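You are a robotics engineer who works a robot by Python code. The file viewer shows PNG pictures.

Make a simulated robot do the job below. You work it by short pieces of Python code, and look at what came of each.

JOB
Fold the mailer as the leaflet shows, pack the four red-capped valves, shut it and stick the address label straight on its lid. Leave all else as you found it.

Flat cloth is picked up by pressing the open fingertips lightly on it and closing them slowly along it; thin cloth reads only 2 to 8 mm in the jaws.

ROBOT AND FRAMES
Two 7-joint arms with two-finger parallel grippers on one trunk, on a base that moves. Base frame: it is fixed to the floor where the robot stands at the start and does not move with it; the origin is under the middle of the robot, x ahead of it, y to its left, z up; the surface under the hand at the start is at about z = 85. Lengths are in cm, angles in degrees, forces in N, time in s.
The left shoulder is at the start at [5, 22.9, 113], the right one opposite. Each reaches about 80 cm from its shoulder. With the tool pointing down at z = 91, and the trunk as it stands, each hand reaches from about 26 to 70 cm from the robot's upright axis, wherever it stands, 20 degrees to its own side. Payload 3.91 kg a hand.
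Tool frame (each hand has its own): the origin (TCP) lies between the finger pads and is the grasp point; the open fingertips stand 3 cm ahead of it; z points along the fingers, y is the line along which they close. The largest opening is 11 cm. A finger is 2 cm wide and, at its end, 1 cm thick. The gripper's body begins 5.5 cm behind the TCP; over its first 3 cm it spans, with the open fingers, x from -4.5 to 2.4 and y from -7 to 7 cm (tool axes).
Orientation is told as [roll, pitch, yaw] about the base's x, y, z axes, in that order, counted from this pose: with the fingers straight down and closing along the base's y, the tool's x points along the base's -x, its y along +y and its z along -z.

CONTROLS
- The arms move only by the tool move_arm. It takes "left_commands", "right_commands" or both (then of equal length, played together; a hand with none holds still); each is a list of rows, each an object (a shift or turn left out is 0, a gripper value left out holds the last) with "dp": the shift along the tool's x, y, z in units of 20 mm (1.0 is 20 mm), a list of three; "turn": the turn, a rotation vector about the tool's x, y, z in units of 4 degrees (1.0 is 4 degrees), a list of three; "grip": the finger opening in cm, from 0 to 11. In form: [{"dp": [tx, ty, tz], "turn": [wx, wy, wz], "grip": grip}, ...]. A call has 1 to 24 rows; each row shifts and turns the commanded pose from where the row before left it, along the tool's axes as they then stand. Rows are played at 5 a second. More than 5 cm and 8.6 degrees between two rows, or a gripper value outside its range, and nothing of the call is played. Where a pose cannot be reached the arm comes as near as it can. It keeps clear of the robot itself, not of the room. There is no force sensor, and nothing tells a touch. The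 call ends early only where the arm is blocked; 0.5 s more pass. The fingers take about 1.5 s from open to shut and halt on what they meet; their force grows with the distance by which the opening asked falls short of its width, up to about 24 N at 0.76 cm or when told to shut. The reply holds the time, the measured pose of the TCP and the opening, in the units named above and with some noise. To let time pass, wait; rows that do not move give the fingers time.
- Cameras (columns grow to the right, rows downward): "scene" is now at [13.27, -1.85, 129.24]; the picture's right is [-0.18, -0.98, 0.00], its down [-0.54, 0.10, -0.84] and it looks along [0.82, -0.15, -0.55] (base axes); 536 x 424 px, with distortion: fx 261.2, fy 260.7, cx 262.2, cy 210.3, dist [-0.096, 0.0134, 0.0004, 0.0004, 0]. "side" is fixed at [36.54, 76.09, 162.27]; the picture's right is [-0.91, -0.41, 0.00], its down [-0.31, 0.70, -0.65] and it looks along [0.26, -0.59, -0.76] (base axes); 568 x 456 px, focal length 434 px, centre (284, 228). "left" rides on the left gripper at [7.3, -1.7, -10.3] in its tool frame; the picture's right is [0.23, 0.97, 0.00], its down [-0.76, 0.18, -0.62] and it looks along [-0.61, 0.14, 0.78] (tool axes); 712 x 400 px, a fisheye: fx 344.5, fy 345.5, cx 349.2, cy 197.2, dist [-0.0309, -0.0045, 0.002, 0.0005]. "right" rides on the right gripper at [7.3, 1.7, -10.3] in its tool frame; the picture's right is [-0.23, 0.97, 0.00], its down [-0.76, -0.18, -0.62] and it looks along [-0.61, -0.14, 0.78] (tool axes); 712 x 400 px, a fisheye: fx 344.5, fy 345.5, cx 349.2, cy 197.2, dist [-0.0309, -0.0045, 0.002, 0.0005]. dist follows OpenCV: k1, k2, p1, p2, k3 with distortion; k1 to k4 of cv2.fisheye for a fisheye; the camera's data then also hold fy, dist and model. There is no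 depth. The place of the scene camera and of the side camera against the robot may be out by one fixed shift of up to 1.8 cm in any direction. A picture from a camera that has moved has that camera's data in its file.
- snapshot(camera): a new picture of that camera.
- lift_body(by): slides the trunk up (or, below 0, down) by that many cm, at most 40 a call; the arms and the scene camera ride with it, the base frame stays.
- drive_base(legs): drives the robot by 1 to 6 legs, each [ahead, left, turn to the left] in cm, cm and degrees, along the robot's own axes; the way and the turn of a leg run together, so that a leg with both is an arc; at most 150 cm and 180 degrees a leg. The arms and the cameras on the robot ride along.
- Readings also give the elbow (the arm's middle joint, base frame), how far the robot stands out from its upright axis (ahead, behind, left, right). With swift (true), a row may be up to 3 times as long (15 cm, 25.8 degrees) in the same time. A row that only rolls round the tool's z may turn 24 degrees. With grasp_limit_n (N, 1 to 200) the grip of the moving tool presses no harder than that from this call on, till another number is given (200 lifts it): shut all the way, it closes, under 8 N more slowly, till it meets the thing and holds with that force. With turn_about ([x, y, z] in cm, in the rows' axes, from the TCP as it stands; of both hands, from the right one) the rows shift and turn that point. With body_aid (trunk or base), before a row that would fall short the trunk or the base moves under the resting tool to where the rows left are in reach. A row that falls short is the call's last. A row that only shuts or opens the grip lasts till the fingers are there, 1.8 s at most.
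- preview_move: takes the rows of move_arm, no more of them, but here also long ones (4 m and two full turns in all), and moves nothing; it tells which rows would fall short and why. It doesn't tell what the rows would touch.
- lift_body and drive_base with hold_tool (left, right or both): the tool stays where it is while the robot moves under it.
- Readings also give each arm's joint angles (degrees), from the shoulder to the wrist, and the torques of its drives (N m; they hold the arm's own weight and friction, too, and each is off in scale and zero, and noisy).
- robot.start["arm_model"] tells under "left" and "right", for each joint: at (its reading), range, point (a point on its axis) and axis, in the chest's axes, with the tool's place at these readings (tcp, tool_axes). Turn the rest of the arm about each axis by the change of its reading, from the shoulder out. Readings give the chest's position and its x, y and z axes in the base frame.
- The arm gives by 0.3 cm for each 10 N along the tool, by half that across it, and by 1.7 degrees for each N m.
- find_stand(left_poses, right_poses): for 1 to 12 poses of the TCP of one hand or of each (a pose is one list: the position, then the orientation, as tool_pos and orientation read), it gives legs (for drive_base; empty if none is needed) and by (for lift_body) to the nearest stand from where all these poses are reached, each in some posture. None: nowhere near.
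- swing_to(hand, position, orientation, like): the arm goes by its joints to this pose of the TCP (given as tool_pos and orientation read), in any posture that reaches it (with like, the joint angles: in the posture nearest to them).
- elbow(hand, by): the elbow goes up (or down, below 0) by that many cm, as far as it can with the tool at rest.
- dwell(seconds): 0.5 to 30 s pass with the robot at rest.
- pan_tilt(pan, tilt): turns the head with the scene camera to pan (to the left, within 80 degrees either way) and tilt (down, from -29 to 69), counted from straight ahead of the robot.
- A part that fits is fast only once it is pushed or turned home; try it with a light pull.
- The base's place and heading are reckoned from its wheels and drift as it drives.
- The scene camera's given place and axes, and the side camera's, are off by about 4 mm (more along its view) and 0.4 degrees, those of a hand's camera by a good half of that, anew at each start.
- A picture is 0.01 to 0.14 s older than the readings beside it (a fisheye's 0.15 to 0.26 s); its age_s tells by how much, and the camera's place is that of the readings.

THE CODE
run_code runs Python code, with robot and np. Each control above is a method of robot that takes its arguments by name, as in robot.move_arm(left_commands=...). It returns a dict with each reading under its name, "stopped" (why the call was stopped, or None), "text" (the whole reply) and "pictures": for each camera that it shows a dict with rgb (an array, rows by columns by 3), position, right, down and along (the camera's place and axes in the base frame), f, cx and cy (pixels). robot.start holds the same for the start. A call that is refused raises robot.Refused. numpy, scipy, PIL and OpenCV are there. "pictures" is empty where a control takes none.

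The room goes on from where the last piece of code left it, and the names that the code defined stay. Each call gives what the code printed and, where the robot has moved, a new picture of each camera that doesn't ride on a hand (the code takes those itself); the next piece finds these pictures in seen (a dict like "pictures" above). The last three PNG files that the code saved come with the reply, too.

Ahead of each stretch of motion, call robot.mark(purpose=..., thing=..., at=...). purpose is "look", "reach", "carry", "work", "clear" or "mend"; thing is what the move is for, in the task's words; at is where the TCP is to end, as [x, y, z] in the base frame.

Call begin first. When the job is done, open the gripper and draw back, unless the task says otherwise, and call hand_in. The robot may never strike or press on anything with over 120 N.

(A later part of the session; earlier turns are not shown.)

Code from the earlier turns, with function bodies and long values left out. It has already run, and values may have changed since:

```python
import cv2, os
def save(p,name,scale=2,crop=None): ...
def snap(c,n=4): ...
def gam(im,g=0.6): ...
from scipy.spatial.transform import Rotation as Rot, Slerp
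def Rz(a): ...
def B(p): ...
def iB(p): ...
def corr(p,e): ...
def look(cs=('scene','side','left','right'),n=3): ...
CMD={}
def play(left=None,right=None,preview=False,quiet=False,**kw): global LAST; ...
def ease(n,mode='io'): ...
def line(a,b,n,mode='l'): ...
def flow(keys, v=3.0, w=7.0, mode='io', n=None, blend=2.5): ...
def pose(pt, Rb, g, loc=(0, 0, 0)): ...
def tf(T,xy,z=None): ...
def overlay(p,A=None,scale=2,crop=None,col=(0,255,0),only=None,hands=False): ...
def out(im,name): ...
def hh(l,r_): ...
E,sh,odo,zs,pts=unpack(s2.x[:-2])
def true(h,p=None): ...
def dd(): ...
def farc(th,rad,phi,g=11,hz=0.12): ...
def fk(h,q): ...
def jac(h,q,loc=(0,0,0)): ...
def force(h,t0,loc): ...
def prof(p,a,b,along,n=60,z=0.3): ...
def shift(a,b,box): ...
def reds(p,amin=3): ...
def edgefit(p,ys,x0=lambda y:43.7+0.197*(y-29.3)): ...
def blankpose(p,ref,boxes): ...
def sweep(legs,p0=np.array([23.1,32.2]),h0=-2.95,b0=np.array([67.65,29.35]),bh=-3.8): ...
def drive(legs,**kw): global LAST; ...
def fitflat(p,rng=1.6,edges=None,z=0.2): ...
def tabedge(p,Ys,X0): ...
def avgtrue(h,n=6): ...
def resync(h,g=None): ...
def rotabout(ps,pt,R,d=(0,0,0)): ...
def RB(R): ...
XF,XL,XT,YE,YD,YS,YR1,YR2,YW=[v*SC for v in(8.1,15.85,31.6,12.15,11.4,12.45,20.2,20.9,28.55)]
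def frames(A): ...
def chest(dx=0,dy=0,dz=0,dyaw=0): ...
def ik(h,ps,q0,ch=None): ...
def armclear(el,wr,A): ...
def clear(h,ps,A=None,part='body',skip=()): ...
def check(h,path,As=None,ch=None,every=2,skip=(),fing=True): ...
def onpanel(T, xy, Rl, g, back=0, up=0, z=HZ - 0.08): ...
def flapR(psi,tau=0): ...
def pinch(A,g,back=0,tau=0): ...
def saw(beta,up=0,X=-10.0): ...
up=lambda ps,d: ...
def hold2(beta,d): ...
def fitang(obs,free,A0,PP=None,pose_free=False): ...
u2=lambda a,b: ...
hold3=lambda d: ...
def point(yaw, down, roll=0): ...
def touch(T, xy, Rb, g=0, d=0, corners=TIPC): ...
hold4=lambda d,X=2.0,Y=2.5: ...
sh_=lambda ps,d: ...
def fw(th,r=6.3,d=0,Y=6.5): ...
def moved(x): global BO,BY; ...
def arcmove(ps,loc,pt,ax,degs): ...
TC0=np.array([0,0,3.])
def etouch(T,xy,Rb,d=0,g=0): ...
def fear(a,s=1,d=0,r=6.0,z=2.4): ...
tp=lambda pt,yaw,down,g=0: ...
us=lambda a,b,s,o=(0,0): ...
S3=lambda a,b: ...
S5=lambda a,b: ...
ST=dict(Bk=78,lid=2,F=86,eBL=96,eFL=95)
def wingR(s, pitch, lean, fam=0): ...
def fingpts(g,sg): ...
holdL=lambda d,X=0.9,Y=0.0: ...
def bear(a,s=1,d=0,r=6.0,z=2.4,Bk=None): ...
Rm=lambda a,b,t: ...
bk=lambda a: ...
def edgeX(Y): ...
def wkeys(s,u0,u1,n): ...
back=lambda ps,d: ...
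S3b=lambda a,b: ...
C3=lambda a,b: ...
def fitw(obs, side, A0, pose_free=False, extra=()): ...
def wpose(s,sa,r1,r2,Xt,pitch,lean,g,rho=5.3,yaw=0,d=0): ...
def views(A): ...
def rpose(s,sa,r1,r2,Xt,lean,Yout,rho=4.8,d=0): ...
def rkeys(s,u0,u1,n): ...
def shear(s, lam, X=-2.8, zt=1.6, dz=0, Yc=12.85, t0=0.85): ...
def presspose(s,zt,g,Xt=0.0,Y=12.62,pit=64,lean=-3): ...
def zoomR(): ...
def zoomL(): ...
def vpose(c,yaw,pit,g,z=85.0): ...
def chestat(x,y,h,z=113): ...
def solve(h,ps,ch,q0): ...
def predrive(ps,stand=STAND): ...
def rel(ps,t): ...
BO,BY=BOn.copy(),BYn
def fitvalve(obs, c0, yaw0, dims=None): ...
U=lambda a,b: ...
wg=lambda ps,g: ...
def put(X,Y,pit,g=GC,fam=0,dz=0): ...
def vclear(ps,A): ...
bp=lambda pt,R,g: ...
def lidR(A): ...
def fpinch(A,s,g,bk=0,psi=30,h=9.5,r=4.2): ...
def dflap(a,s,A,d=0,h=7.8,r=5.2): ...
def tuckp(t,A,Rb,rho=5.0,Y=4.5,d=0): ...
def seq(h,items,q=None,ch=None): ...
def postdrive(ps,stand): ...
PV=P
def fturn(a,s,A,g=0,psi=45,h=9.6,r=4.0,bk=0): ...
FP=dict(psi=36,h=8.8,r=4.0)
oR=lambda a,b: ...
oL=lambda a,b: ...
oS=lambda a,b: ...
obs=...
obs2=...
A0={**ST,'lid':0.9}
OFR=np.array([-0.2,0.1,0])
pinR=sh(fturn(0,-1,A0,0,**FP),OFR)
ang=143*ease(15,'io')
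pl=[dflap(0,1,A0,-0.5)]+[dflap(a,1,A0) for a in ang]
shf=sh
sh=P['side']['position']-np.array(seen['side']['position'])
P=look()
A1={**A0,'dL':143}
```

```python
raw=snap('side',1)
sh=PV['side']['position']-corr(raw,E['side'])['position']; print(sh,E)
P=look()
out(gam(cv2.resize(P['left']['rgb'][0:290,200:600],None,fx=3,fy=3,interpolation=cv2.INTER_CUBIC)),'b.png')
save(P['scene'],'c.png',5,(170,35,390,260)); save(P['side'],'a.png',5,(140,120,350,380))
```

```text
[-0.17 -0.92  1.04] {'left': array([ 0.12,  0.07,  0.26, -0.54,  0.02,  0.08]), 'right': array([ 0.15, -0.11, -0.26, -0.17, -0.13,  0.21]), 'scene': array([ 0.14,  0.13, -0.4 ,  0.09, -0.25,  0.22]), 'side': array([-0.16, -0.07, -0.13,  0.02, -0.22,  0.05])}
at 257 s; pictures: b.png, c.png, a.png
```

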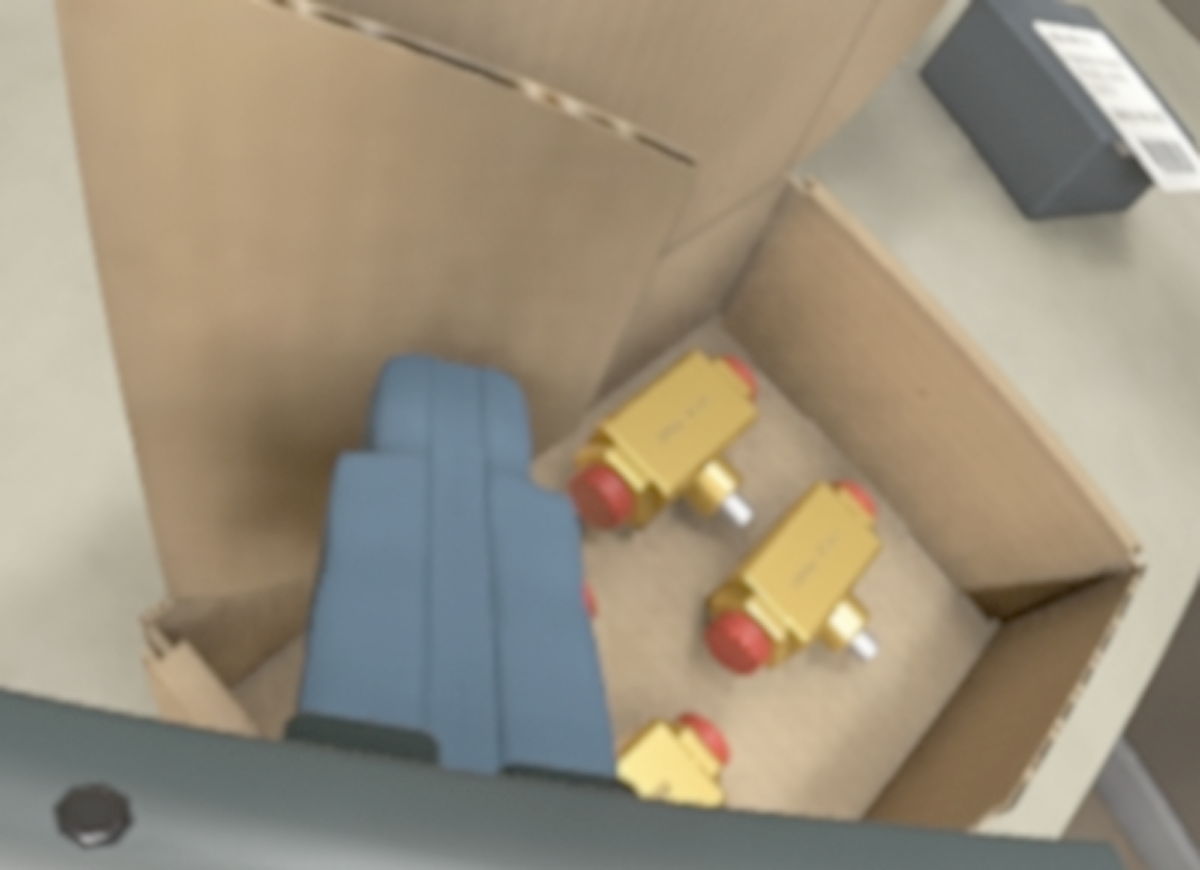

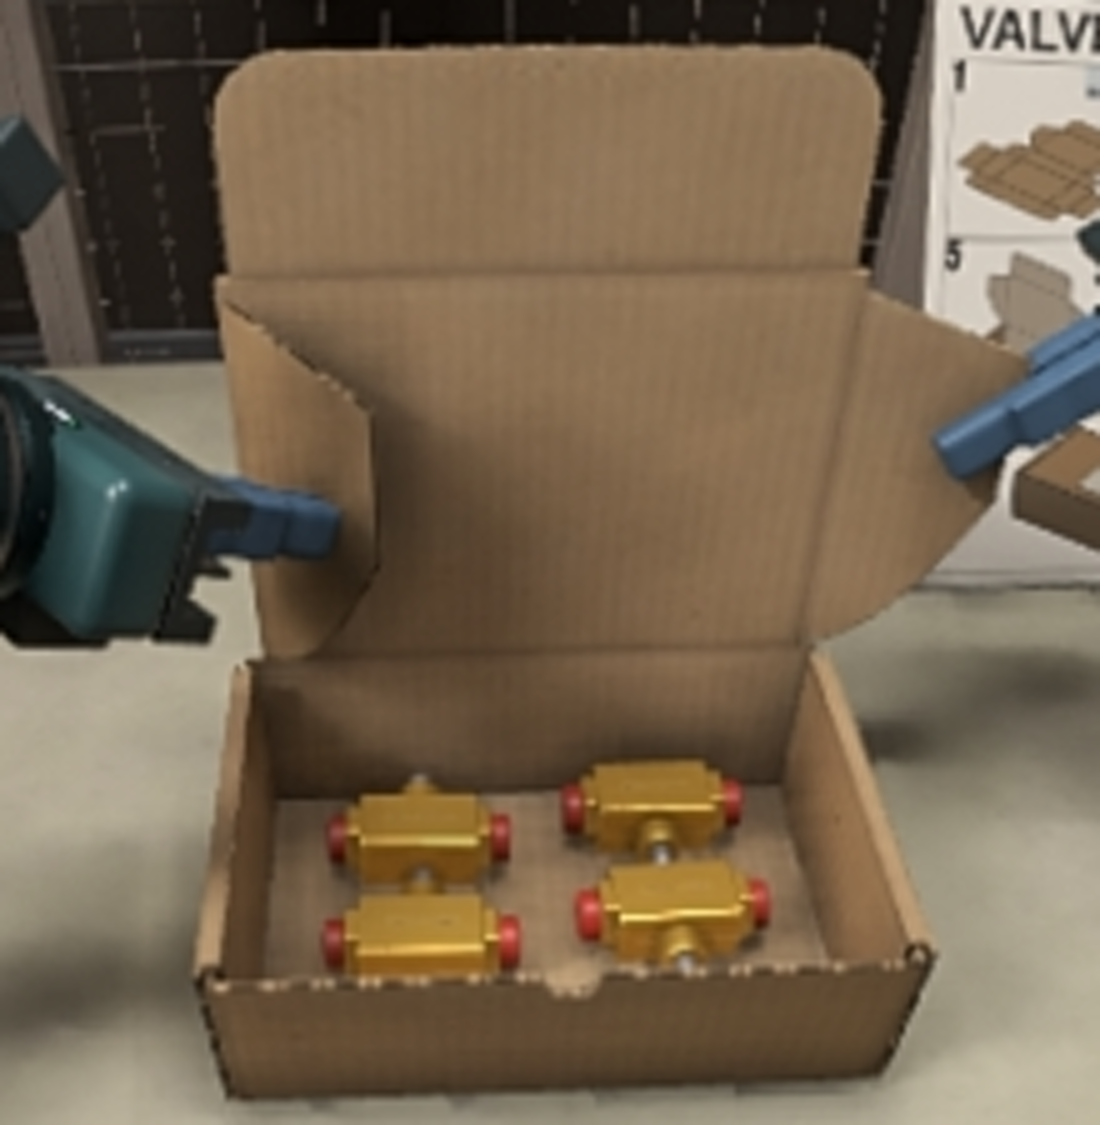

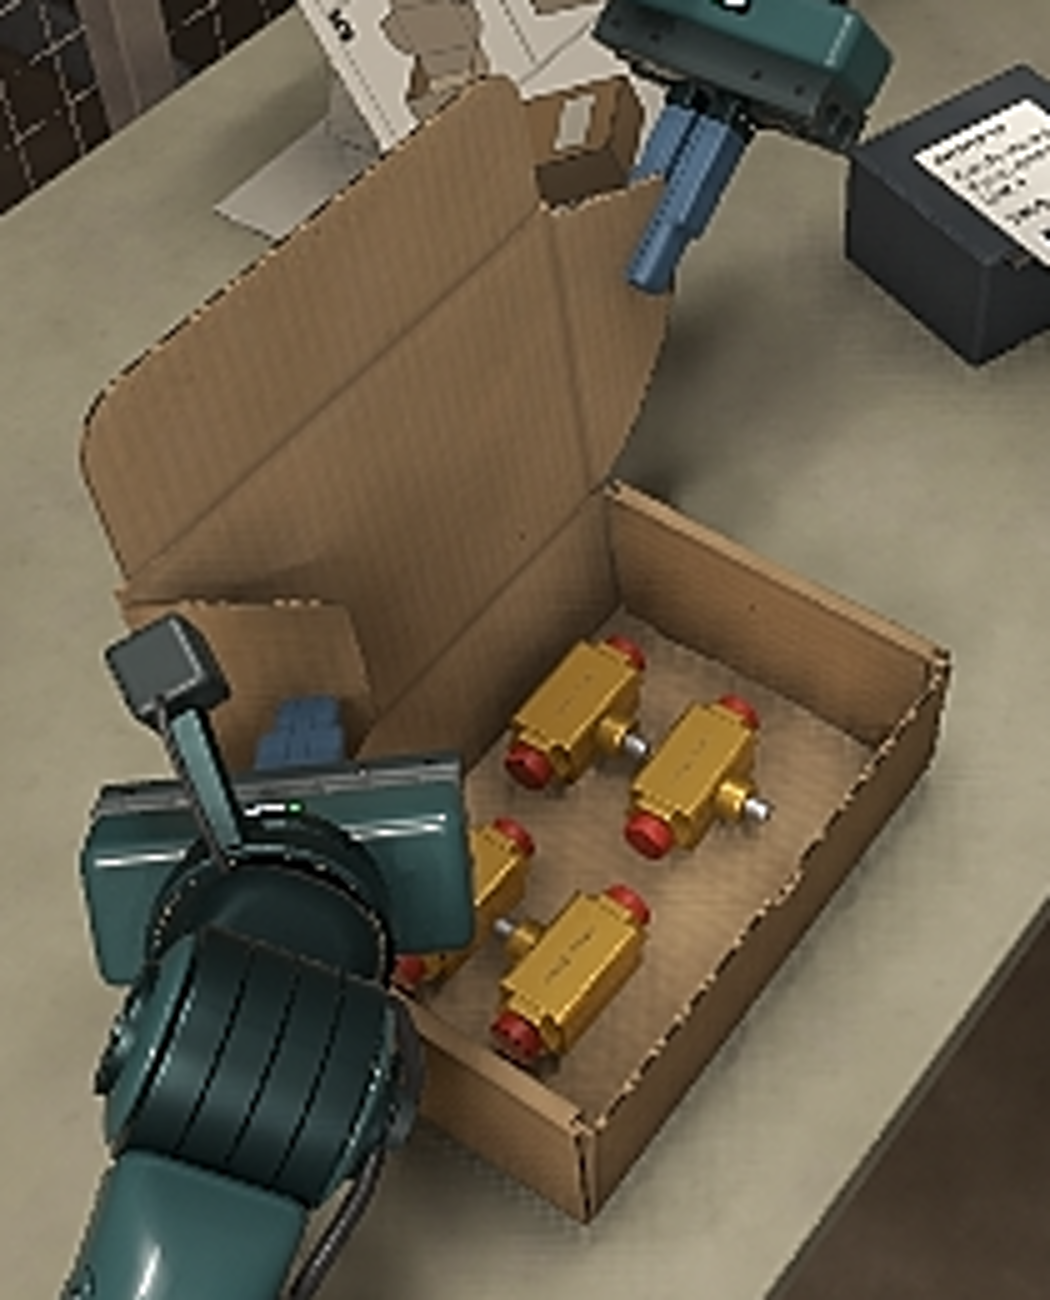

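```python
print(P['side']['position'],PV['side']['position'],raw['position'])
oL=lambda a,b:us(a,b,3,(200,0)); oD=lambda a,b:us(a,b,5,(140,120))
obs2=[('scene','dL',(28.91,18.5),oS(370,412)),('scene','dL',(23.05,18.5),oS(378,566)),('scene','lid',(31.95,11.52),oS(217,277)),('scene','lid',(31.95,-11.52),oS(867,270)),('scene','sL',(-8.29,12.45,0.05),oS(227,1096)),('scene','sR',(-8.29,-12.45,0.05),oS(884,1073))]
fitang(obs2,['lid','dL'],A1,pose_free=True)
obs3=[('side','dL',(28.91,18.5),oD(345,605)),('side','lid',(31.95,11.52),oD(117,594)),('side','lid',(31.95,-11.52),oD(541,203)),('side','dR',(28.91,-18.5),oD(661,178)),('side','sL',(-8.29,12.45,0.05),oD(587,1223)),('side','sR',(-8.29,-12.45,0.05),oD(936,752))]
fitang(obs3,['lid','dL'],A1,pose_free=True)
obs=[('left','dL',(28.91,18.5),oL(695,163)),('left','lid',(16.02,11.52),oL(170,602)),('left','lid',(16.02,-11.52),oL(790,178)),('left','F',(-15.97,-12.28),oL(1137,568))]
fitang(obs,['lid','dL'],A1,pose_free=True)
Af,x=fitang(obs2+obs3,['lid','dL'],A1,pose_free=True)
```

```text
[ 36.49  75.26 163.46] [ 36.49  75.26 163.46] [ 36.53  76.09 162.27]
{'lid': 0.2, 'dL': 138.4, 'dx': 0.3, 'dy': -0.2, 'dyaw': 1.5} res [-0.2  0.  -0.1 -0.5  0.5  0.8 -0.2  0.3  0.7  0.1 -0.7  0.1]
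{'lid': 0.1, 'dL': 138.4, 'dx': 0.1, 'dy': -0.1, 'dyaw': 1.1} res [ 0.5 -0.1  0.1 -0.3  0.6  0.  -1.  -1.9  0.1  0.5 -0.9  1.4]
{'lid': -0.7, 'dL': 138.0, 'dx': -0.4, 'dy': -0.1, 'dyaw': 1.9} res [ 0.  -0.   0.2 -0.1 -2.1 -1.   5.5  0.9]
{'lid': 0.4, 'dL': 138.8, 'dx': 0.2, 'dy': -0.2, 'dyaw': 1.3} res [-0.2  0.3 -0.1 -0.3  0.4  1.  -0.   0.7  0.2  0.3 -1.   0.7  0.4 -0.4  0.1 -0.4  0.3 -0.1 -1.4 -2.1  0.  -0.  -1.4  0.8]
at 257 s; pictures: none, as the robot has not moved
```

```python
moved([0.05,-0.15,1.4]); A0={**ST,'lid':0.3,'dL':96}
T=frames(A0)['lid']; c0,c1=B(tf(T,[[XL,-YD],[XL+15,-YD]])); axR=(c1-c0)/np.linalg.norm(c1-c0)
offR=true('right')[0]-CMD['right'][0]; print('off',offR)
tipR=true('right')[0]+true('right')[1]@TC0; v=tipR-c0; v-=axR*(v@axR); print('tip from crease',v@Rz(BY))
gR0=CMD['right']
def turnR(a): return rotabout(gR0,c0-offR*0.7,Rot.from_rotvec(-axR*np.radians(a)).as_matrix())
print(iB(turnR(90)[0]),iB(turnR(143)[0]))
AMAX=144
pR=[turnR(a) for a in AMAX*ease(23,'io')]
T0=tuckp(0,A0,point(-80,42),5.0,4.5,-1.6)
keys=[CMD['left'],dflap(120,1,A0,-0.3),dflap(96,1,A0,-0.8),tp([5.5,16,17.5],-66,31),tp([11.5,15.5,25],-76,38),tp([12.6,10,28.8],-80,42),T0]
pL=flow(keys,v=2.0,w=6,n=23,blend=1.8)
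As=[{**A0,'dR':a,'dL':max(96,138-i*9)} for i,a in enumerate(AMAX*ease(23,'io'))]
print('L'); check('left',pL,As); print('R'); check('right',pR,As,skip=('dR',))
print([hh(a,b) for a,b in zip(pL,pR)])
play(left=pL,right=pR,preview=True)
```

```text
box [60.81 33.09 85.  ] -9.549999999999999 inside 15.860129046316187
off [ 0.26 -0.1   0.06]
tip from crease [-0.39 -4.03  0.03]
[  2.97 -10.93  18.98] [ 5.97 -6.02 18.76]
L
0 [ 3.8 10.2 17.6] body dL 6.5 tab 16.4 | fing dL 0.3 tab 15.2 | arm 16.2 q [  74.   48.  -74.  117. -121.   42.   27.] e0.0 el [-20.  50.  23.]
2 [ 3.1 11.7 17.6] body dL 7.0 tab 16.4 | fing dL 0.3 tab 15.3 | arm 16.4 q [  75.   52.  -74.  117. -113.   39.   19.] e0.0 el [-21.  51.  23.]
4 [ 2.9 14.5 17.7] body dL 7.5 tab 16.5 | fing dL 1.1 tab 15.4 | arm 17.0 q [ 76.  57. -75. 115. -94.  36.  -2.] e0.0 el [-23.  53.  24.]
6 [ 4.  17.4 18.7] body dL 9.2 tab 17.6 | fing dL 3.1 tab 16.3 | arm 18.9 q [ 75.  59. -71. 109. -76.  41. -22.] e0.0 el [-24.  54.  24.]
8 [ 5.9 18.2 20.8] body dL 10.2 tab 20.0 | fing dL 3.8 tab 18.4 | arm 20.1 q [ 78.  56. -69. 101. -69.  50. -30.] e0.0 el [-22.  53.  25.]
10 [ 8.1 18.  23.5] body tuck 10.8 tab 22.9 | fing dL 3.5 tab 20.9 | arm 19.4 q [ 82.  50. -68.  91. -66.  59. -34.] e0.0 el [-20.  50.  26.]
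12 [10.2 17.8 26.1] body tuck 9.9 tab 25.8 | fing lid 3.3 tab 23.4 | arm 19.1 q [ 87.  44. -67.  81. -64.  67. -39.] e0.0 el [-17.  48.  28.]
14 [11.4 15.9 28.2] body tuck 8.5 tab 28.2 | fing tuck 2.2 tab 25.5 | arm 18.0 q [ 91.  38. -68.  73. -64.  72. -40.] e0.0 el [-15.  45.  29.]
16 [12.  13.1 30.1] body tuck 7.3 tab 30.3 | fing tuck 1.0 tab 27.4 | arm 16.6 q [ 95.  32. -69.  67. -64.  75. -40.] e0.0 el [-14.  42.  31.]
18 [12.4 10.1 30.8] body tuck 5.5 tab 31.1 | fing tuck 0.4 tab 28.0 | arm 14.8 q [ 96.  26. -70.  63. -65.  75. -39.] e0.0 el [-13.  40.  32.]
20 [12.7  7.8 30.7] body tuck 3.7 tab 31.0 | fing tuck 0.3 tab 28.0 | arm 13.2 q [ 97.  23. -70.  61. -66.  74. -38.] e0.0 el [-12.  38.  32.]
22 [12.8  6.7 30.7] body tuck 2.9 tab 31.0 | fing tuck 0.4 tab 27.9 | arm 12.4 q [ 97.  22. -71.  60. -66.  74. -38.] e0.0 el [-12.  37.  32.]
R
0 [  8.6 -17.9  18.6] body tuck 9.1 tab 17.8 | fing lid 3.4 tab 15.9 | arm 13.0 q [ 77.  44. -62.  63. -55.  86. -68.] e0.0 el [-21. -38.  24.]
2 [  7.8 -17.7  18.6] body tuck 9.1 tab 17.9 | fing lid 3.4 tab 16.0 | arm 13.0 q [ 76.  49. -62.  73. -57.  78. -59.] e0.0 el [-23. -40.  24.]
4 [  6.4 -17.2  18.7] body tuck 9.1 tab 18.2 | fing lid 3.5 tab 16.1 | arm 13.1 q [ 74.  57. -64.  89. -63.  64. -43.] e0.0 el [-26. -43.  24.]
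6 [  5.  -16.2  18.8] body tuck 9.0 tab 18.5 | fing lid 3.5 tab 16.1 | arm 13.1 q [ 76.  63. -68. 103. -78.  51. -17.] e0.0 el [-29. -44.  25.]
8 [  3.9 -14.9  18.9] body tuck 8.9 tab 18.7 | fing lid 3.6 tab 16.2 | arm 13.1 q [  80.   64.  -73.  115. -102.   50.   17.] e0.0 el [-29. -45.  26.]
10 [  3.2 -13.4  19. ] body tuck 8.8 tab 18.9 | fing lid 3.6 tab 16.3 | arm 13.2 q [  81.   59.  -74.  122. -123.   61.   46.] e0.0 el [-27. -43.  26.]
12 [  2.9 -11.7  19. ] body tuck 8.6 tab 19.1 | fing lid 3.6 tab 16.3 | arm 13.2 q [  83.   50.  -76.  124. -134.   79.   67.] e0.0 el [-23. -40.  26.]
14 [  3.1 -10.   19. ] body tuck 8.3 tab 18.9 | fing lid 3.3 tab 16.3 | arm 13.0 q [  85.   39.  -78.  120. -140.   97.   81.] e0.0 el [-19. -36.  26.]
16 [ 3.8 -8.4 18.9] body lid 6.0 tab 18.7 | fing lid 2.7 tab 16.2 | arm 11.9 q [  86.   28.  -80.  112. -141.  111.   92.] e0.0 el [-15. -31.  26.]
18 [ 4.7 -7.  18.9] body lid 3.3 tab 18.5 | fing lid 1.9 tab 16.1 | arm 10.9 q [  94.   18.  -90.  100. -132.  115.  107.] e0.0 el [-14. -26.  30.]
20 [ 5.6 -6.3 18.8] body lid 1.3 tab 18.3 | fing lid 1.3 tab 16.1 | arm 8.0 q [ 100.   12.  -97.   90. -123.  115.  115.] e0.0 el [-13. -23.  33.]
22 [ 6.1 -6.  18.8] body lid 0.4 tab 18.2 | fing lid 1.0 tab 16.0 | arm 6.8 q [ 101.    9. -101.   84. -119.  115.  118.] e0.0 el [-13. -21.  34.]
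[np.float64(22.2), np.float64(22.7), np.float64(23.5), np.float64(24.5), np.float64(25.6), np.float64(26.6), np.float64(27.5), np.float64(27.7), np.float64(27.5), np.float64(26.8), np.float64(25.5), np.float64(24.2), np.float64(23.0), np.float64(21.2), np.float64(19.0), np.float64(16.8), np.float64(14.5), np.float64(12.1), np.float64(9.7), np.float64(7.8), np.float64(5.8), np.float64(4.4), np.float64(3.6)]
every row is in reach
at 257 s; pictures: scene, side
```

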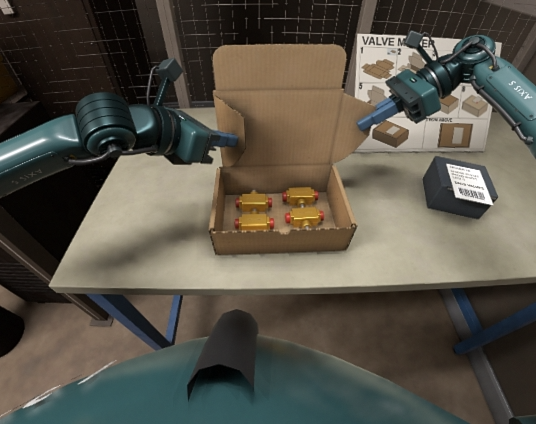

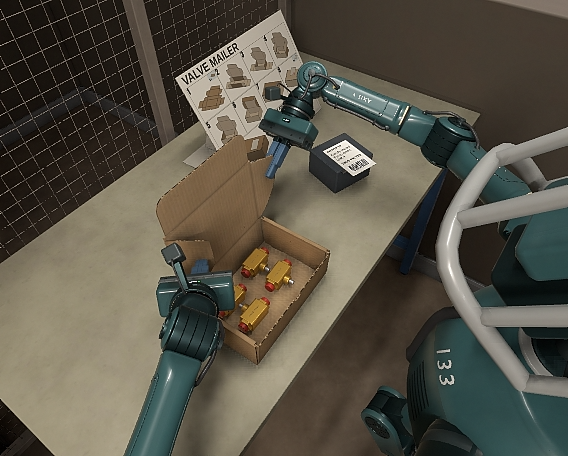

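```python
moved([-0.25,0,0])
T=frames(A0)['lid']; c0,c1=B(tf(T,[[XL,-YD],[XL+15,-YD]])); axR=(c1-c0)/np.linalg.norm(c1-c0)
AMAX=140.5
aa=AMAX*ease(23,'io'); pR=[turnR(a) for a in aa]
T0=tuckp(0,A0,point(-80,42),5.0,4.5,-2.0)
Tw=tp([13.0,13.0,28.3],-80,41)
keys=[CMD['left'],dflap(120,1,A0,-0.5),dflap(96,1,A0,-0.8),tp([5.5,16,17.5],-66,31),tp([11.8,16,24.5],-76,38),Tw]
pL=flow(keys,v=2.0,w=6,n=23,blend=1.8)
As=[{**A0,'dR':a,'dL':max(96,138-i*9)} for i,a in enumerate(aa)]
check('left',pL,As,every=4); print(min(hh(a,b) for a,b in zip(pL,pR)), clear('right',pR[-1],As[-1]))
robot.mark(purpose='work',thing='right dust flap',at=list(map(float,pR[-1][0])))
r=play(left=pL,right=pR); dd()
P=look(); A1={**A0,'dR':140}
out(overlay(P['scene'],A1,4,(150,30,400,260),only=['lid','dL','dR','tuck']),'a.png'); out(overlay(P['side'],A1,3,(100,110,400,400),only=['lid','dL','dR','tuck']),'b.png'); out(overlay(P['right'],A1,1.5,only=['lid','dL','dR','tuck']),'c.png')
```

```text
box [60.57 33.13 85.  ] -9.549999999999999 inside 15.610232704267755
0 [ 4.  10.1 17.5] body dL 6.2 tab 16.4 | fing dL 0.2 tab 15.2 | arm 15.9 q [  74.   48.  -74.  117. -122.   43.   28.] e0.0 el [-19.  50.  23.]
4 [ 2.8 13.3 17.6] body dL 6.5 tab 16.5 | fing dL 0.2 tab 15.3 | arm 15.9 q [  75.   56.  -75.  117. -104.   37.    9.] e0.0 el [-22.  52.  24.]
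8 [ 4.3 17.7 19. ] body dL 9.5 tab 17.9 | fing dL 3.4 tab 16.6 | arm 19.3 q [ 75.  59. -71. 108. -75.  42. -24.] e0.0 el [-23.  54.  24.]
12 [ 7.7 18.3 22.5] body dL 10.7 tab 21.9 | fing dL 3.8 tab 20.0 | arm 19.7 q [ 81.  52. -68.  94. -67.  56. -33.] e0.0 el [-20.  51.  26.]
16 [11.  18.  26.4] body tuck 10.0 tab 26.2 | fing lid 3.7 tab 23.7 | arm 19.2 q [ 88.  43. -67.  78. -63.  69. -40.] e0.0 el [-17.  47.  28.]
20 [12.4 15.7 29.6] body tuck 8.9 tab 29.8 | fing tuck 2.5 tab 26.9 | arm 18.5 q [ 93.  35. -68.  67. -63.  76. -42.] e0.0 el [-14.  44.  30.]
22 [12.6 15.2 30.3] body tuck 8.9 tab 30.5 | fing tuck 2.3 tab 27.5 | arm 18.4 q [ 94.  33. -68.  65. -63.  78. -43.] e0.0 el [-14.  43.  31.]
9.7 lid 1.2 tab 18.3
t 262.2 stopped None chest z 112.92
  left box [12.6  15.17 30.3 ] err [-0.01 -0.06  0.03] rot err [-0.01  0.06  0.17] gap 0.0 q [ 95.  33. -68.  64. -63.  78. -43.] elb [-14.  43.  31.]
  right box [ 5.56 -6.39 19.22] err [ 0.02 -0.06  0.41] rot err [ 0.34 -0.16  0.89] gap 0.25 q [ 103.   12. -100.   90. -120.  114.  117.] elb [-13. -23.  34.]
left defl [-0.01 -0.07  0.01] [-0.19  0.13  0.23] tq [13.64, 0.69, 5.5, 0.44, 0.51, -0.6, -0.13]
right defl [-0.07 -0.19  0.22] [0.31 0.16 0.82] tq [11.9, -0.99, 4.86, -0.53, -0.29, -0.69, 0.22]
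at 262 s; pictures: scene, side, a.png, b.png, c.png
```

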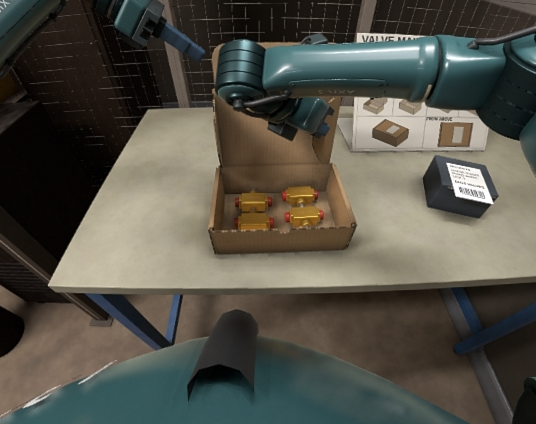

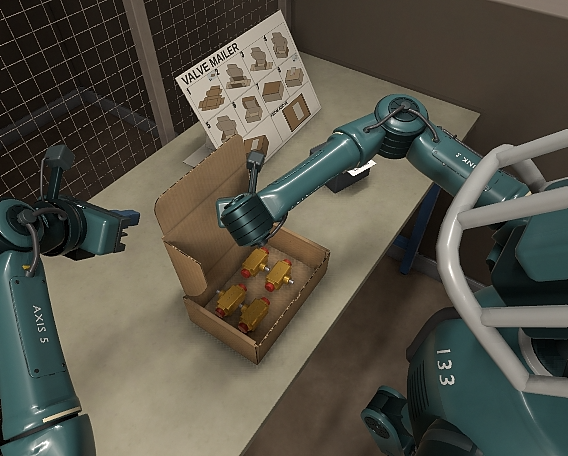

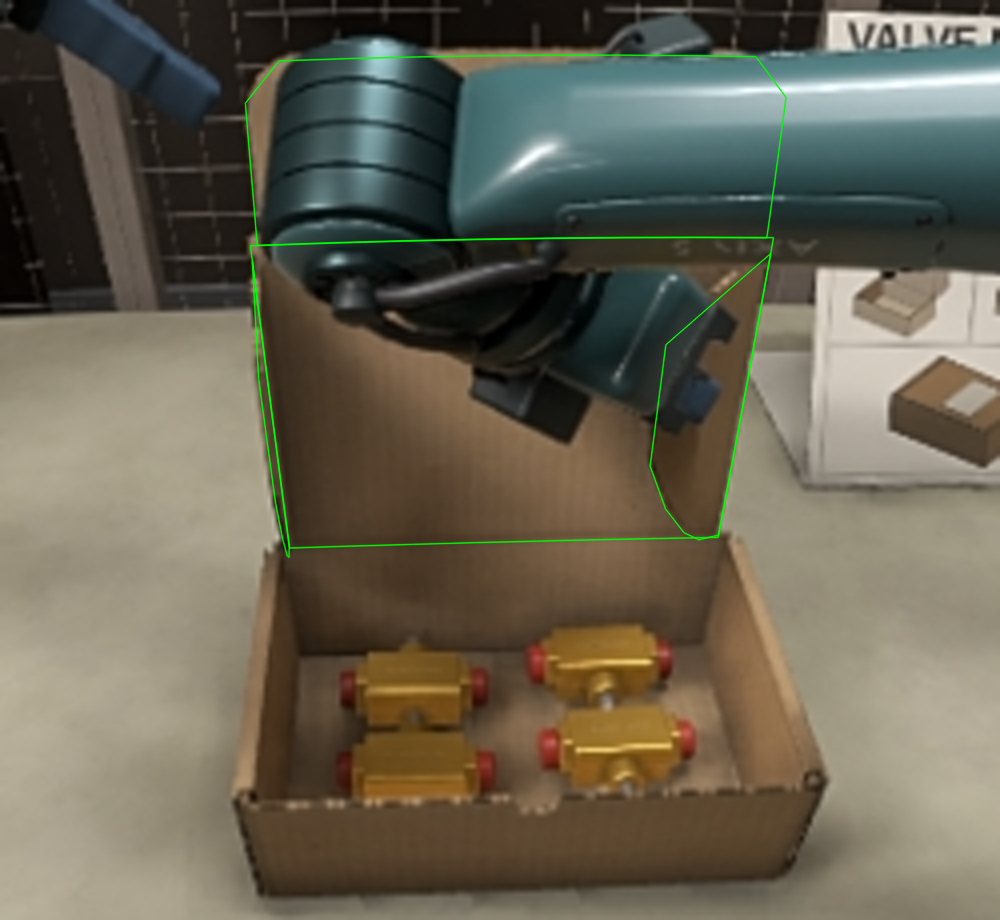

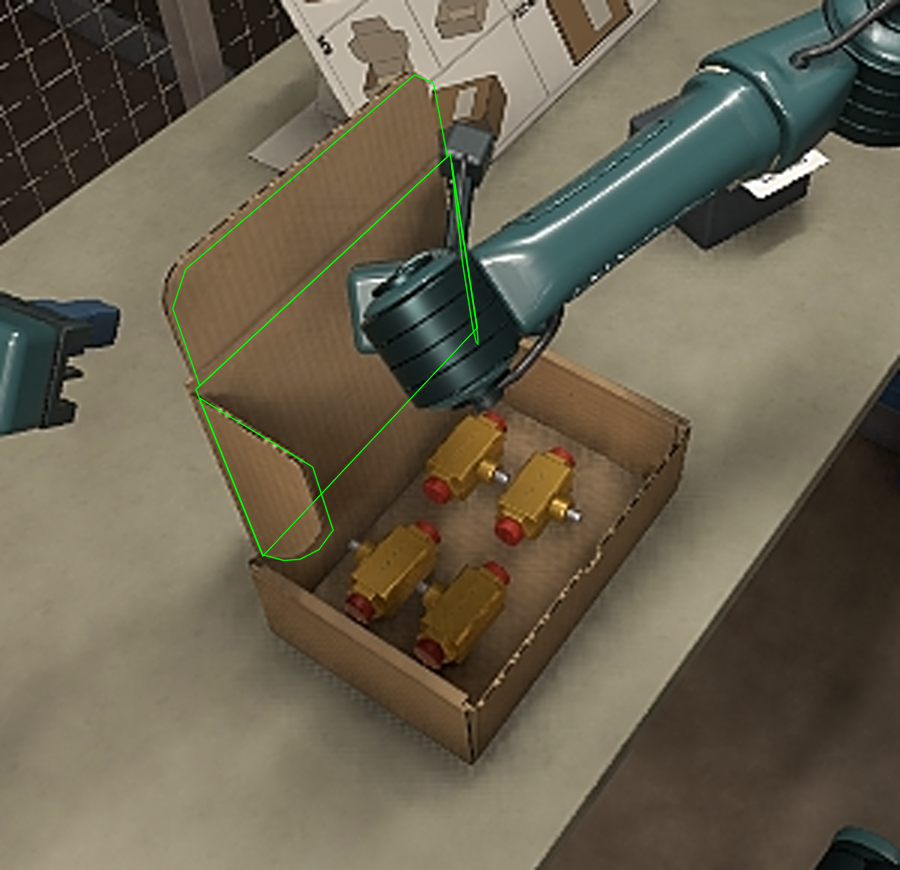

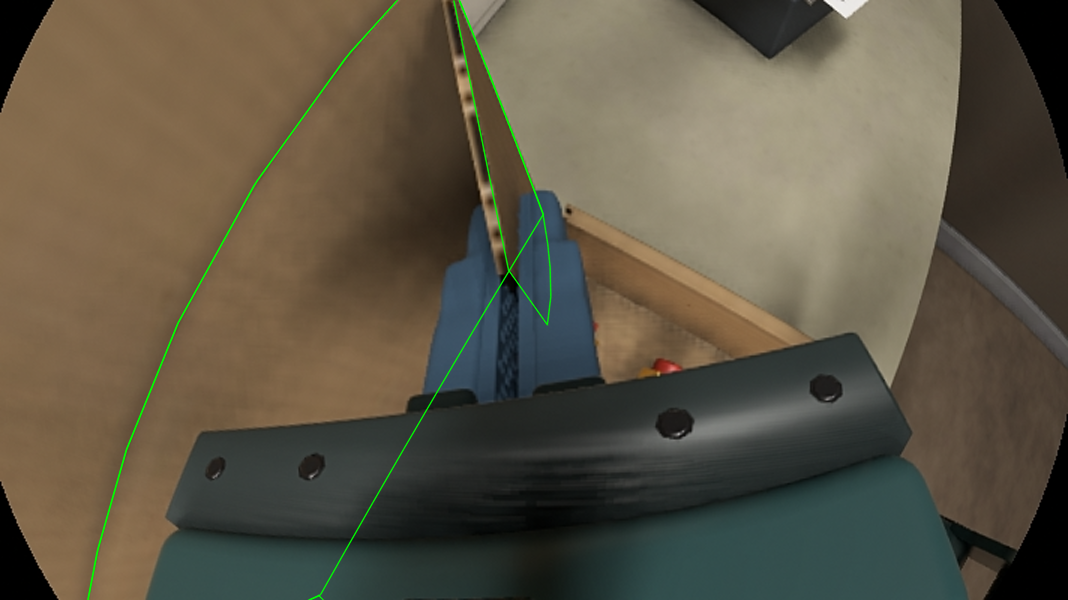

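```python
save(P['side'],'a.png',5,(140,120,350,380)); out(overlay(P['left'],A1,1.5),'b.png'); save(P['scene'],'c.png',5,(170,35,390,260))
```

```text
at 262 s; pictures: a.png, b.png, c.png
```

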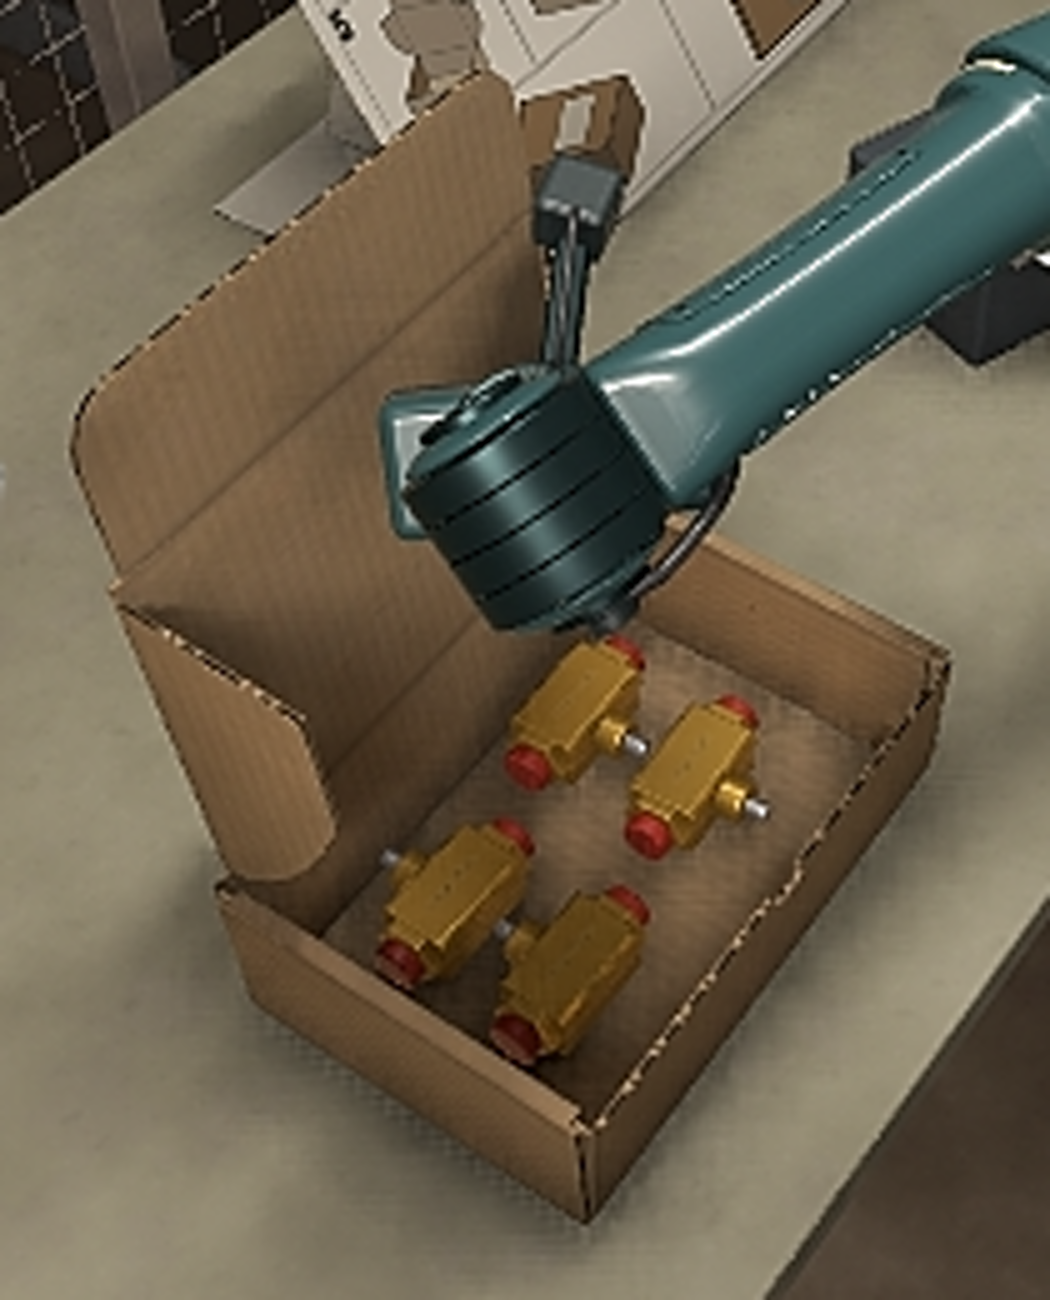

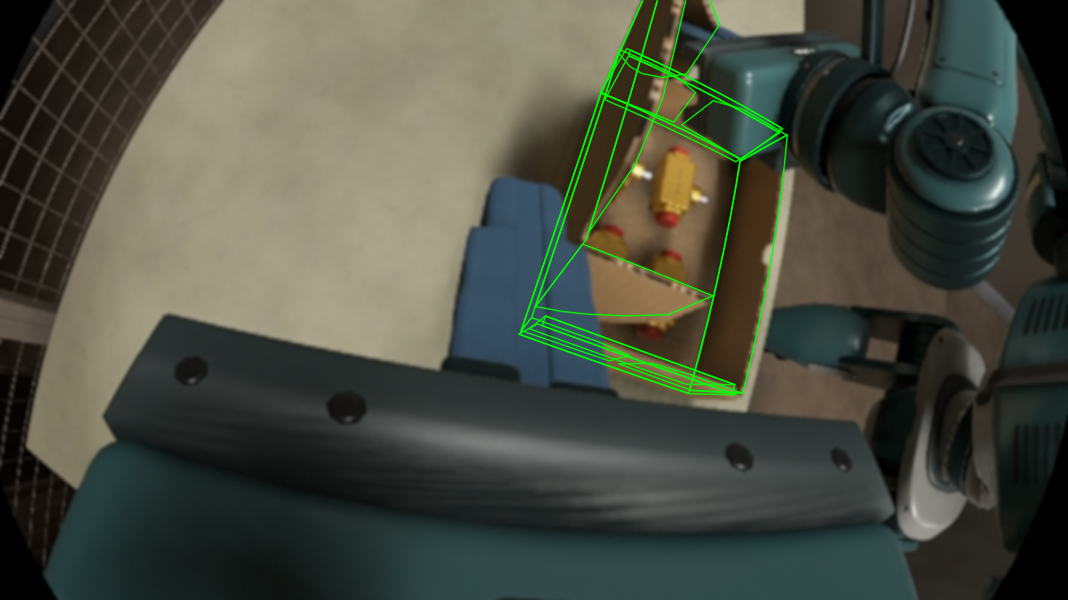

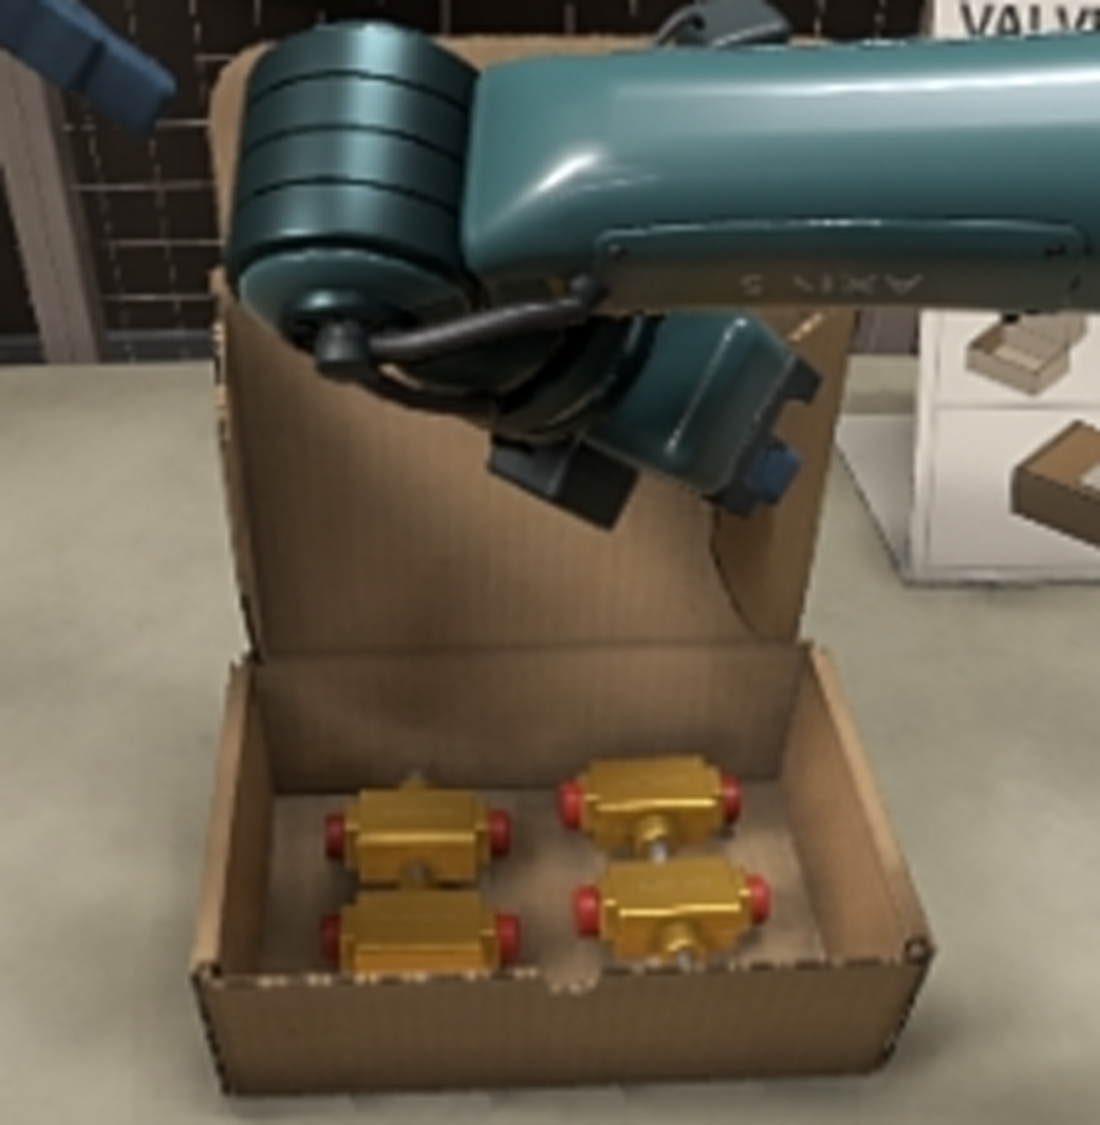

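```python
obs3=[('side','dL',(28.91,18.5),oD(304,724)),('side','dL',(23.05,18.5),oD(335,835)),('side','lid',(31.95,11.52),oD(110,590)),('side','sL',(-8.29,12.45,0.05),oD(587,1223)),('side','sR',(-8.29,-12.45,0.05),oD(936,752))]
obs2=[('scene','dL',(28.91,18.5),oS(224,432)),('scene','lid',(31.95,11.52),oS(213,272)),('scene','sL',(-8.29,12.45,0.05),oS(226,1093)),('scene','sR',(-8.29,-12.45,0.05),oS(884,1070))]
fitang(obs3,['lid','dL'],A1,pose_free=True); fitang(obs2+obs3,['lid','dL'],A1,pose_free=True)
A0={**A0,'dL':94,'dR':96}
holdR=turnR(95)
def tk(t,A,rho=4.6,Y=4.5,d=0): return tuckp(t,A,point(np.interp(t,[0,45,100],[-80,-75,-65]),np.interp(t,[0,45,100],[42,50,55])),rho,Y,d)
seq('left',[('t%d'%t,tk(t,A0),{**A0,'tuck':t},('tuck',)) for t in (0,20,45,70,90,100)])
print([hh(tk(t,A0),holdR) for t in (0,20,45,70,90,100)])
print([ (clear('right',holdR,{**A0,'tuck':t},'all',skip=('dR','lid'))) for t in (0,20,45,70,90,100,105)])
print([ (clear('left',tk(t,A0),{**A0,'tuck':t},'fing')) for t in (0,20,45,70,90,100,105)])
```

```text
{'lid': -0.6, 'dL': 92.8, 'dx': 0.4, 'dy': -0.0, 'dyaw': -0.0} res [-0.8  0.3  0.5 -0.6  0.6 -0.1  0.4 -0.  -1.2  0.8]
{'lid': -0.7, 'dL': 93.9, 'dx': 0.4, 'dy': -0.0, 'dyaw': 0.1} res [-1.3  0.9  0.5  0.4  0.2  0.3 -1.   0.2 -0.6 -0.4  0.7 -1.3  0.2 -0.1  0.3 -0.2 -1.6  0.4]
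t0 [11.2  6.7 30.4] body tuck 2.9 tab 30.7 | f lid 3.8 tab 27.6 arm 12.3 [ 96.  25. -71.  68. -66.  72. -34.] e0.0 [-12.  39.  32.]
t20 [ 9.7  6.6 30.9] body tuck 3.4 tab 31.6 | f lid 4.1 tab 28.0 arm 12.8 [ 99.  26. -73.  72. -68.  73. -27.] e0.0 [-13.  39.  33.]
t45 [ 7.6  6.4 30.7] body tuck 4.3 tab 32.0 | f lid 4.0 tab 27.7 arm 13.9 [101.  27. -75.  78. -71.  73. -19.] e0.0 [-13.  40.  34.]
t70 [ 5.7  6.2 29.3] body tuck 5.2 tab 30.9 | f lid 3.9 tab 26.3 arm 14.9 [102.  29. -78.  85. -74.  71.  -9.] e0.0 [-14.  41.  34.]
t90 [ 4.8  6.1 27.5] body tuck 5.6 tab 29.3 | f lid 3.7 tab 24.5 arm 15.5 [102.  30. -80.  90. -77.  70.  -3.] e0.0 [-14.  41.  34.]
t100 [ 4.6  6.1 26.7] body tuck 5.9 tab 28.6 | f lid 3.5 tab 23.7 arm 15.8 [103.  30. -81.  91. -79.  70.   0.] e0.0 [-14.  41.  34.]
[np.float64(13.4), np.float64(12.5), np.float64(11.1), np.float64(9.5), np.float64(8.6), np.float64(8.5)]
['tuck 7.2 tab 16.3', 'tuck 6.2 tab 16.3', 'tuck 4.4 tab 16.3', 'tuck 3.5 tab 16.3', 'tuck 1.7 tab 16.3', 'tuck 1.9 tab 16.3', 'tuck 1.5 tab 16.3']
['tuck 0.1 tab 27.6', 'tuck 0.2 tab 28.0', 'tuck 0.3 tab 27.7', 'tuck 0.3 tab 26.3', 'tuck 0.2 tab 24.5', 'tuck 0.3 tab 23.7', 'tuck 0.3 tab 23.3']
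at 262 s; pictures: none, as the robot has not moved
```

```python
CORE=np.array([[a,b,2.7] for a in(-.7,.7) for b in(-.7,.7)]); RAD=0.3
def rollpath(items,xy0,key='tuck',start=None):
    # items: (A,Rb,slip_x,d); the supporting corner of the shut fingertips keeps its place on the panel's outer face
    o=[];info=[]; cur=None; loc=None
    for A,Rb,slip,d in items:
        T=frames(A)[key]; n=T[:3,2]; Cc=CORE@Rb.T; k=int(np.argmax(Cc@n))
        if cur is None: cur=k if start is None else start; loc=np.array(xy0,float)
        loc=loc+[slip,0]
        pc=tf(T,[[loc[0],loc[1],0.05+d-RAD]])[0]; tcp=pc-Cc[cur]; tcp=tcp-n*((Cc[k]-Cc[cur])@n)
        if k!=cur:
            q=np.linalg.inv(T)@np.r_[tcp+Cc[k],1]; loc=q[:2]; cur=k
        o.append(pose(tcp,Rb,0)); info.append((cur,round(float(loc[0]-XT),2),round(float(loc[1]),2)))
    return o,info
A0={**A0,'lid':-0.2}
Rt=lambda t:point(np.interp(t,[0,45,100],[-78,-70,-58]),np.interp(t,[0,45,100],[42,50,55]))
TM=101
ts=np.r_[0,TM*ease(14,'io')]
items=[({**A0,'tuck':t},Rt(t),-0.04 if 0<t<55 else 0,0) for t in ts]
pT,info=rollpath(items,(XT+6.1,2.5),start=int(np.argmax(CORE@Rt(20).T@frames({**A0,'tuck':20})['tuck'][:3,2])))
print(list(zip(ts.round(0),info)))
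check('left',pT,[i[0] for i in items],every=2,skip=())
print([float(hh(a,holdR)) for a in pT])
pre=shf(pT[0],[1.3,0,0])
pL=flow([CMD['left'],shf(pT[0],[1.8,4,0.2]),pre,shf(pT[0],[0.5,0,0])],v=1.8,w=6,n=10,mode='i')
pR=[turnR(a) for a in AMAX+(95-AMAX)*ease(9,'io')]
check('left',pL,A0,every=2); print([float(hh(a,b)) for a,b in zip(pL,pR+[pR[-1]])])
play(left=pL+pT[1:],right=pR,preview=True)
```

```text
[(np.float64(0.0), (1, 6.1, 2.5)), (np.float64(3.0), (1, 6.06, 2.5)), (np.float64(8.0), (1, 6.02, 2.5)), (np.float64(15.0), (1, 5.98, 2.5)), (np.float64(24.0), (1, 5.94, 2.5)), (np.float64(33.0), (1, 5.9, 2.5)), (np.float64(42.0), (1, 5.86, 2.5)), (np.float64(50.0), (1, 5.82, 2.5)), (np.float64(59.0), (1, 5.82, 2.5)), (np.float64(68.0), (1, 5.82, 2.5)), (np.float64(77.0), (1, 5.82, 2.5)), (np.float64(86.0), (1, 5.82, 2.5)), (np.float64(93.0), (1, 5.82, 2.5)), (np.float64(98.0), (0, 4.63, 3.23)), (np.float64(101.0), (0, 4.63, 3.23))]
0 [11.4  4.2 32.3] body tuck 2.5 tab 32.6 | fing tuck 0.1 tab 29.5 | arm 12.2 q [ 99.  21. -72.  64. -67.  71. -30.] e0.0 el [-12.  37.  33.]
2 [10.6  4.1 32.3] body tuck 2.5 tab 32.8 | fing tuck 0.1 tab 29.5 | arm 12.3 q [100.  22. -73.  68. -68.  71. -27.] e0.0 el [-12.  37.  34.]
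4 [ 8.9  4.  32.1] body tuck 2.8 tab 32.9 | fing tuck 0.2 tab 29.2 | arm 12.7 q [102.  24. -75.  74. -71.  70. -19.] e0.0 el [-13.  38.  34.]
6 [ 7.2  3.9 31.3] body tuck 3.3 tab 32.6 | fing tuck 0.2 tab 28.4 | arm 13.2 q [103.  25. -77.  79. -73.  70. -11.] e0.0 el [-13.  39.  35.]
8 [ 5.8  3.8 30.2] body tuck 3.8 tab 31.6 | fing tuck 0.2 tab 27.2 | arm 13.7 q [104.  26. -79.  85. -76.  69.  -3.] e0.0 el [-13.  39.  35.]
10 [ 4.8  3.8 28.7] body tuck 4.4 tab 30.3 | fing tuck 0.2 tab 25.7 | arm 14.4 q [105.  27. -82.  89. -79.  68.   4.] e0.0 el [-13.  40.  36.]
12 [ 4.4  3.7 27.1] body tuck 5.0 tab 28.9 | fing tuck 0.1 tab 24.1 | arm 15.0 q [105.  27. -84.  92. -82.  67.  10.] e0.0 el [-13.  40.  36.]
14 [ 4.3  3.7 26.4] body tuck 5.2 tab 28.4 | fing tuck 0.1 tab 23.4 | arm 15.4 q [105.  27. -85.  92. -83.  67.  12.] e0.0 el [-13.  40.  36.]
[12.9, 12.7, 12.3, 11.7, 11.0, 10.3, 9.6, 9.0, 8.3, 7.7, 7.2, 6.8, 6.6, 6.5, 6.5]
0 [12.6 14.8 30.4] body tuck 8.7 tab 30.6 | fing tuck 1.9 tab 27.7 | arm 18.2 q [ 95.  32. -69.  65. -63.  78. -42.] e0.0 el [-14.  43.  31.]
2 [12.8 12.5 31.1] body tuck 7.5 tab 31.4 | fing tuck 1.6 tab 28.4 | arm 16.8 q [ 96.  30. -69.  64. -64.  76. -40.] e0.0 el [-13.  41.  32.]
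4 [13.1 10.  31.9] body tuck 6.0 tab 32.2 | fing tuck 0.8 tab 29.1 | arm 15.5 q [ 98.  26. -70.  62. -65.  75. -38.] e0.0 el [-13.  39.  33.]
6 [13.   7.4 32.3] body tuck 4.4 tab 32.6 | fing tuck 0.7 tab 29.5 | arm 14.0 q [ 99.  22. -71.  60. -66.  74. -36.] e0.0 el [-12.  38.  33.]
8 [12.7  4.8 32.3] body tuck 2.8 tab 32.6 | fing tuck 0.3 tab 29.5 | arm 12.5 q [ 99.  20. -71.  60. -67.  73. -33.] e0.0 el [-12.  36.  33.]
9 [11.9  4.2 32.3] body tuck 2.4 tab 32.6 | fing tuck 0.1 tab 29.5 | arm 12.1 q [ 99.  20. -72.  63. -67.  72. -31.] e0.0 el [-12.  36.  33.]
[10.3, 11.3, 12.2, 13.0, 13.8, 14.3, 14.6, 14.7, 14.2, 13.3]
every row is in reach
at 262 s; pictures: scene, side
```

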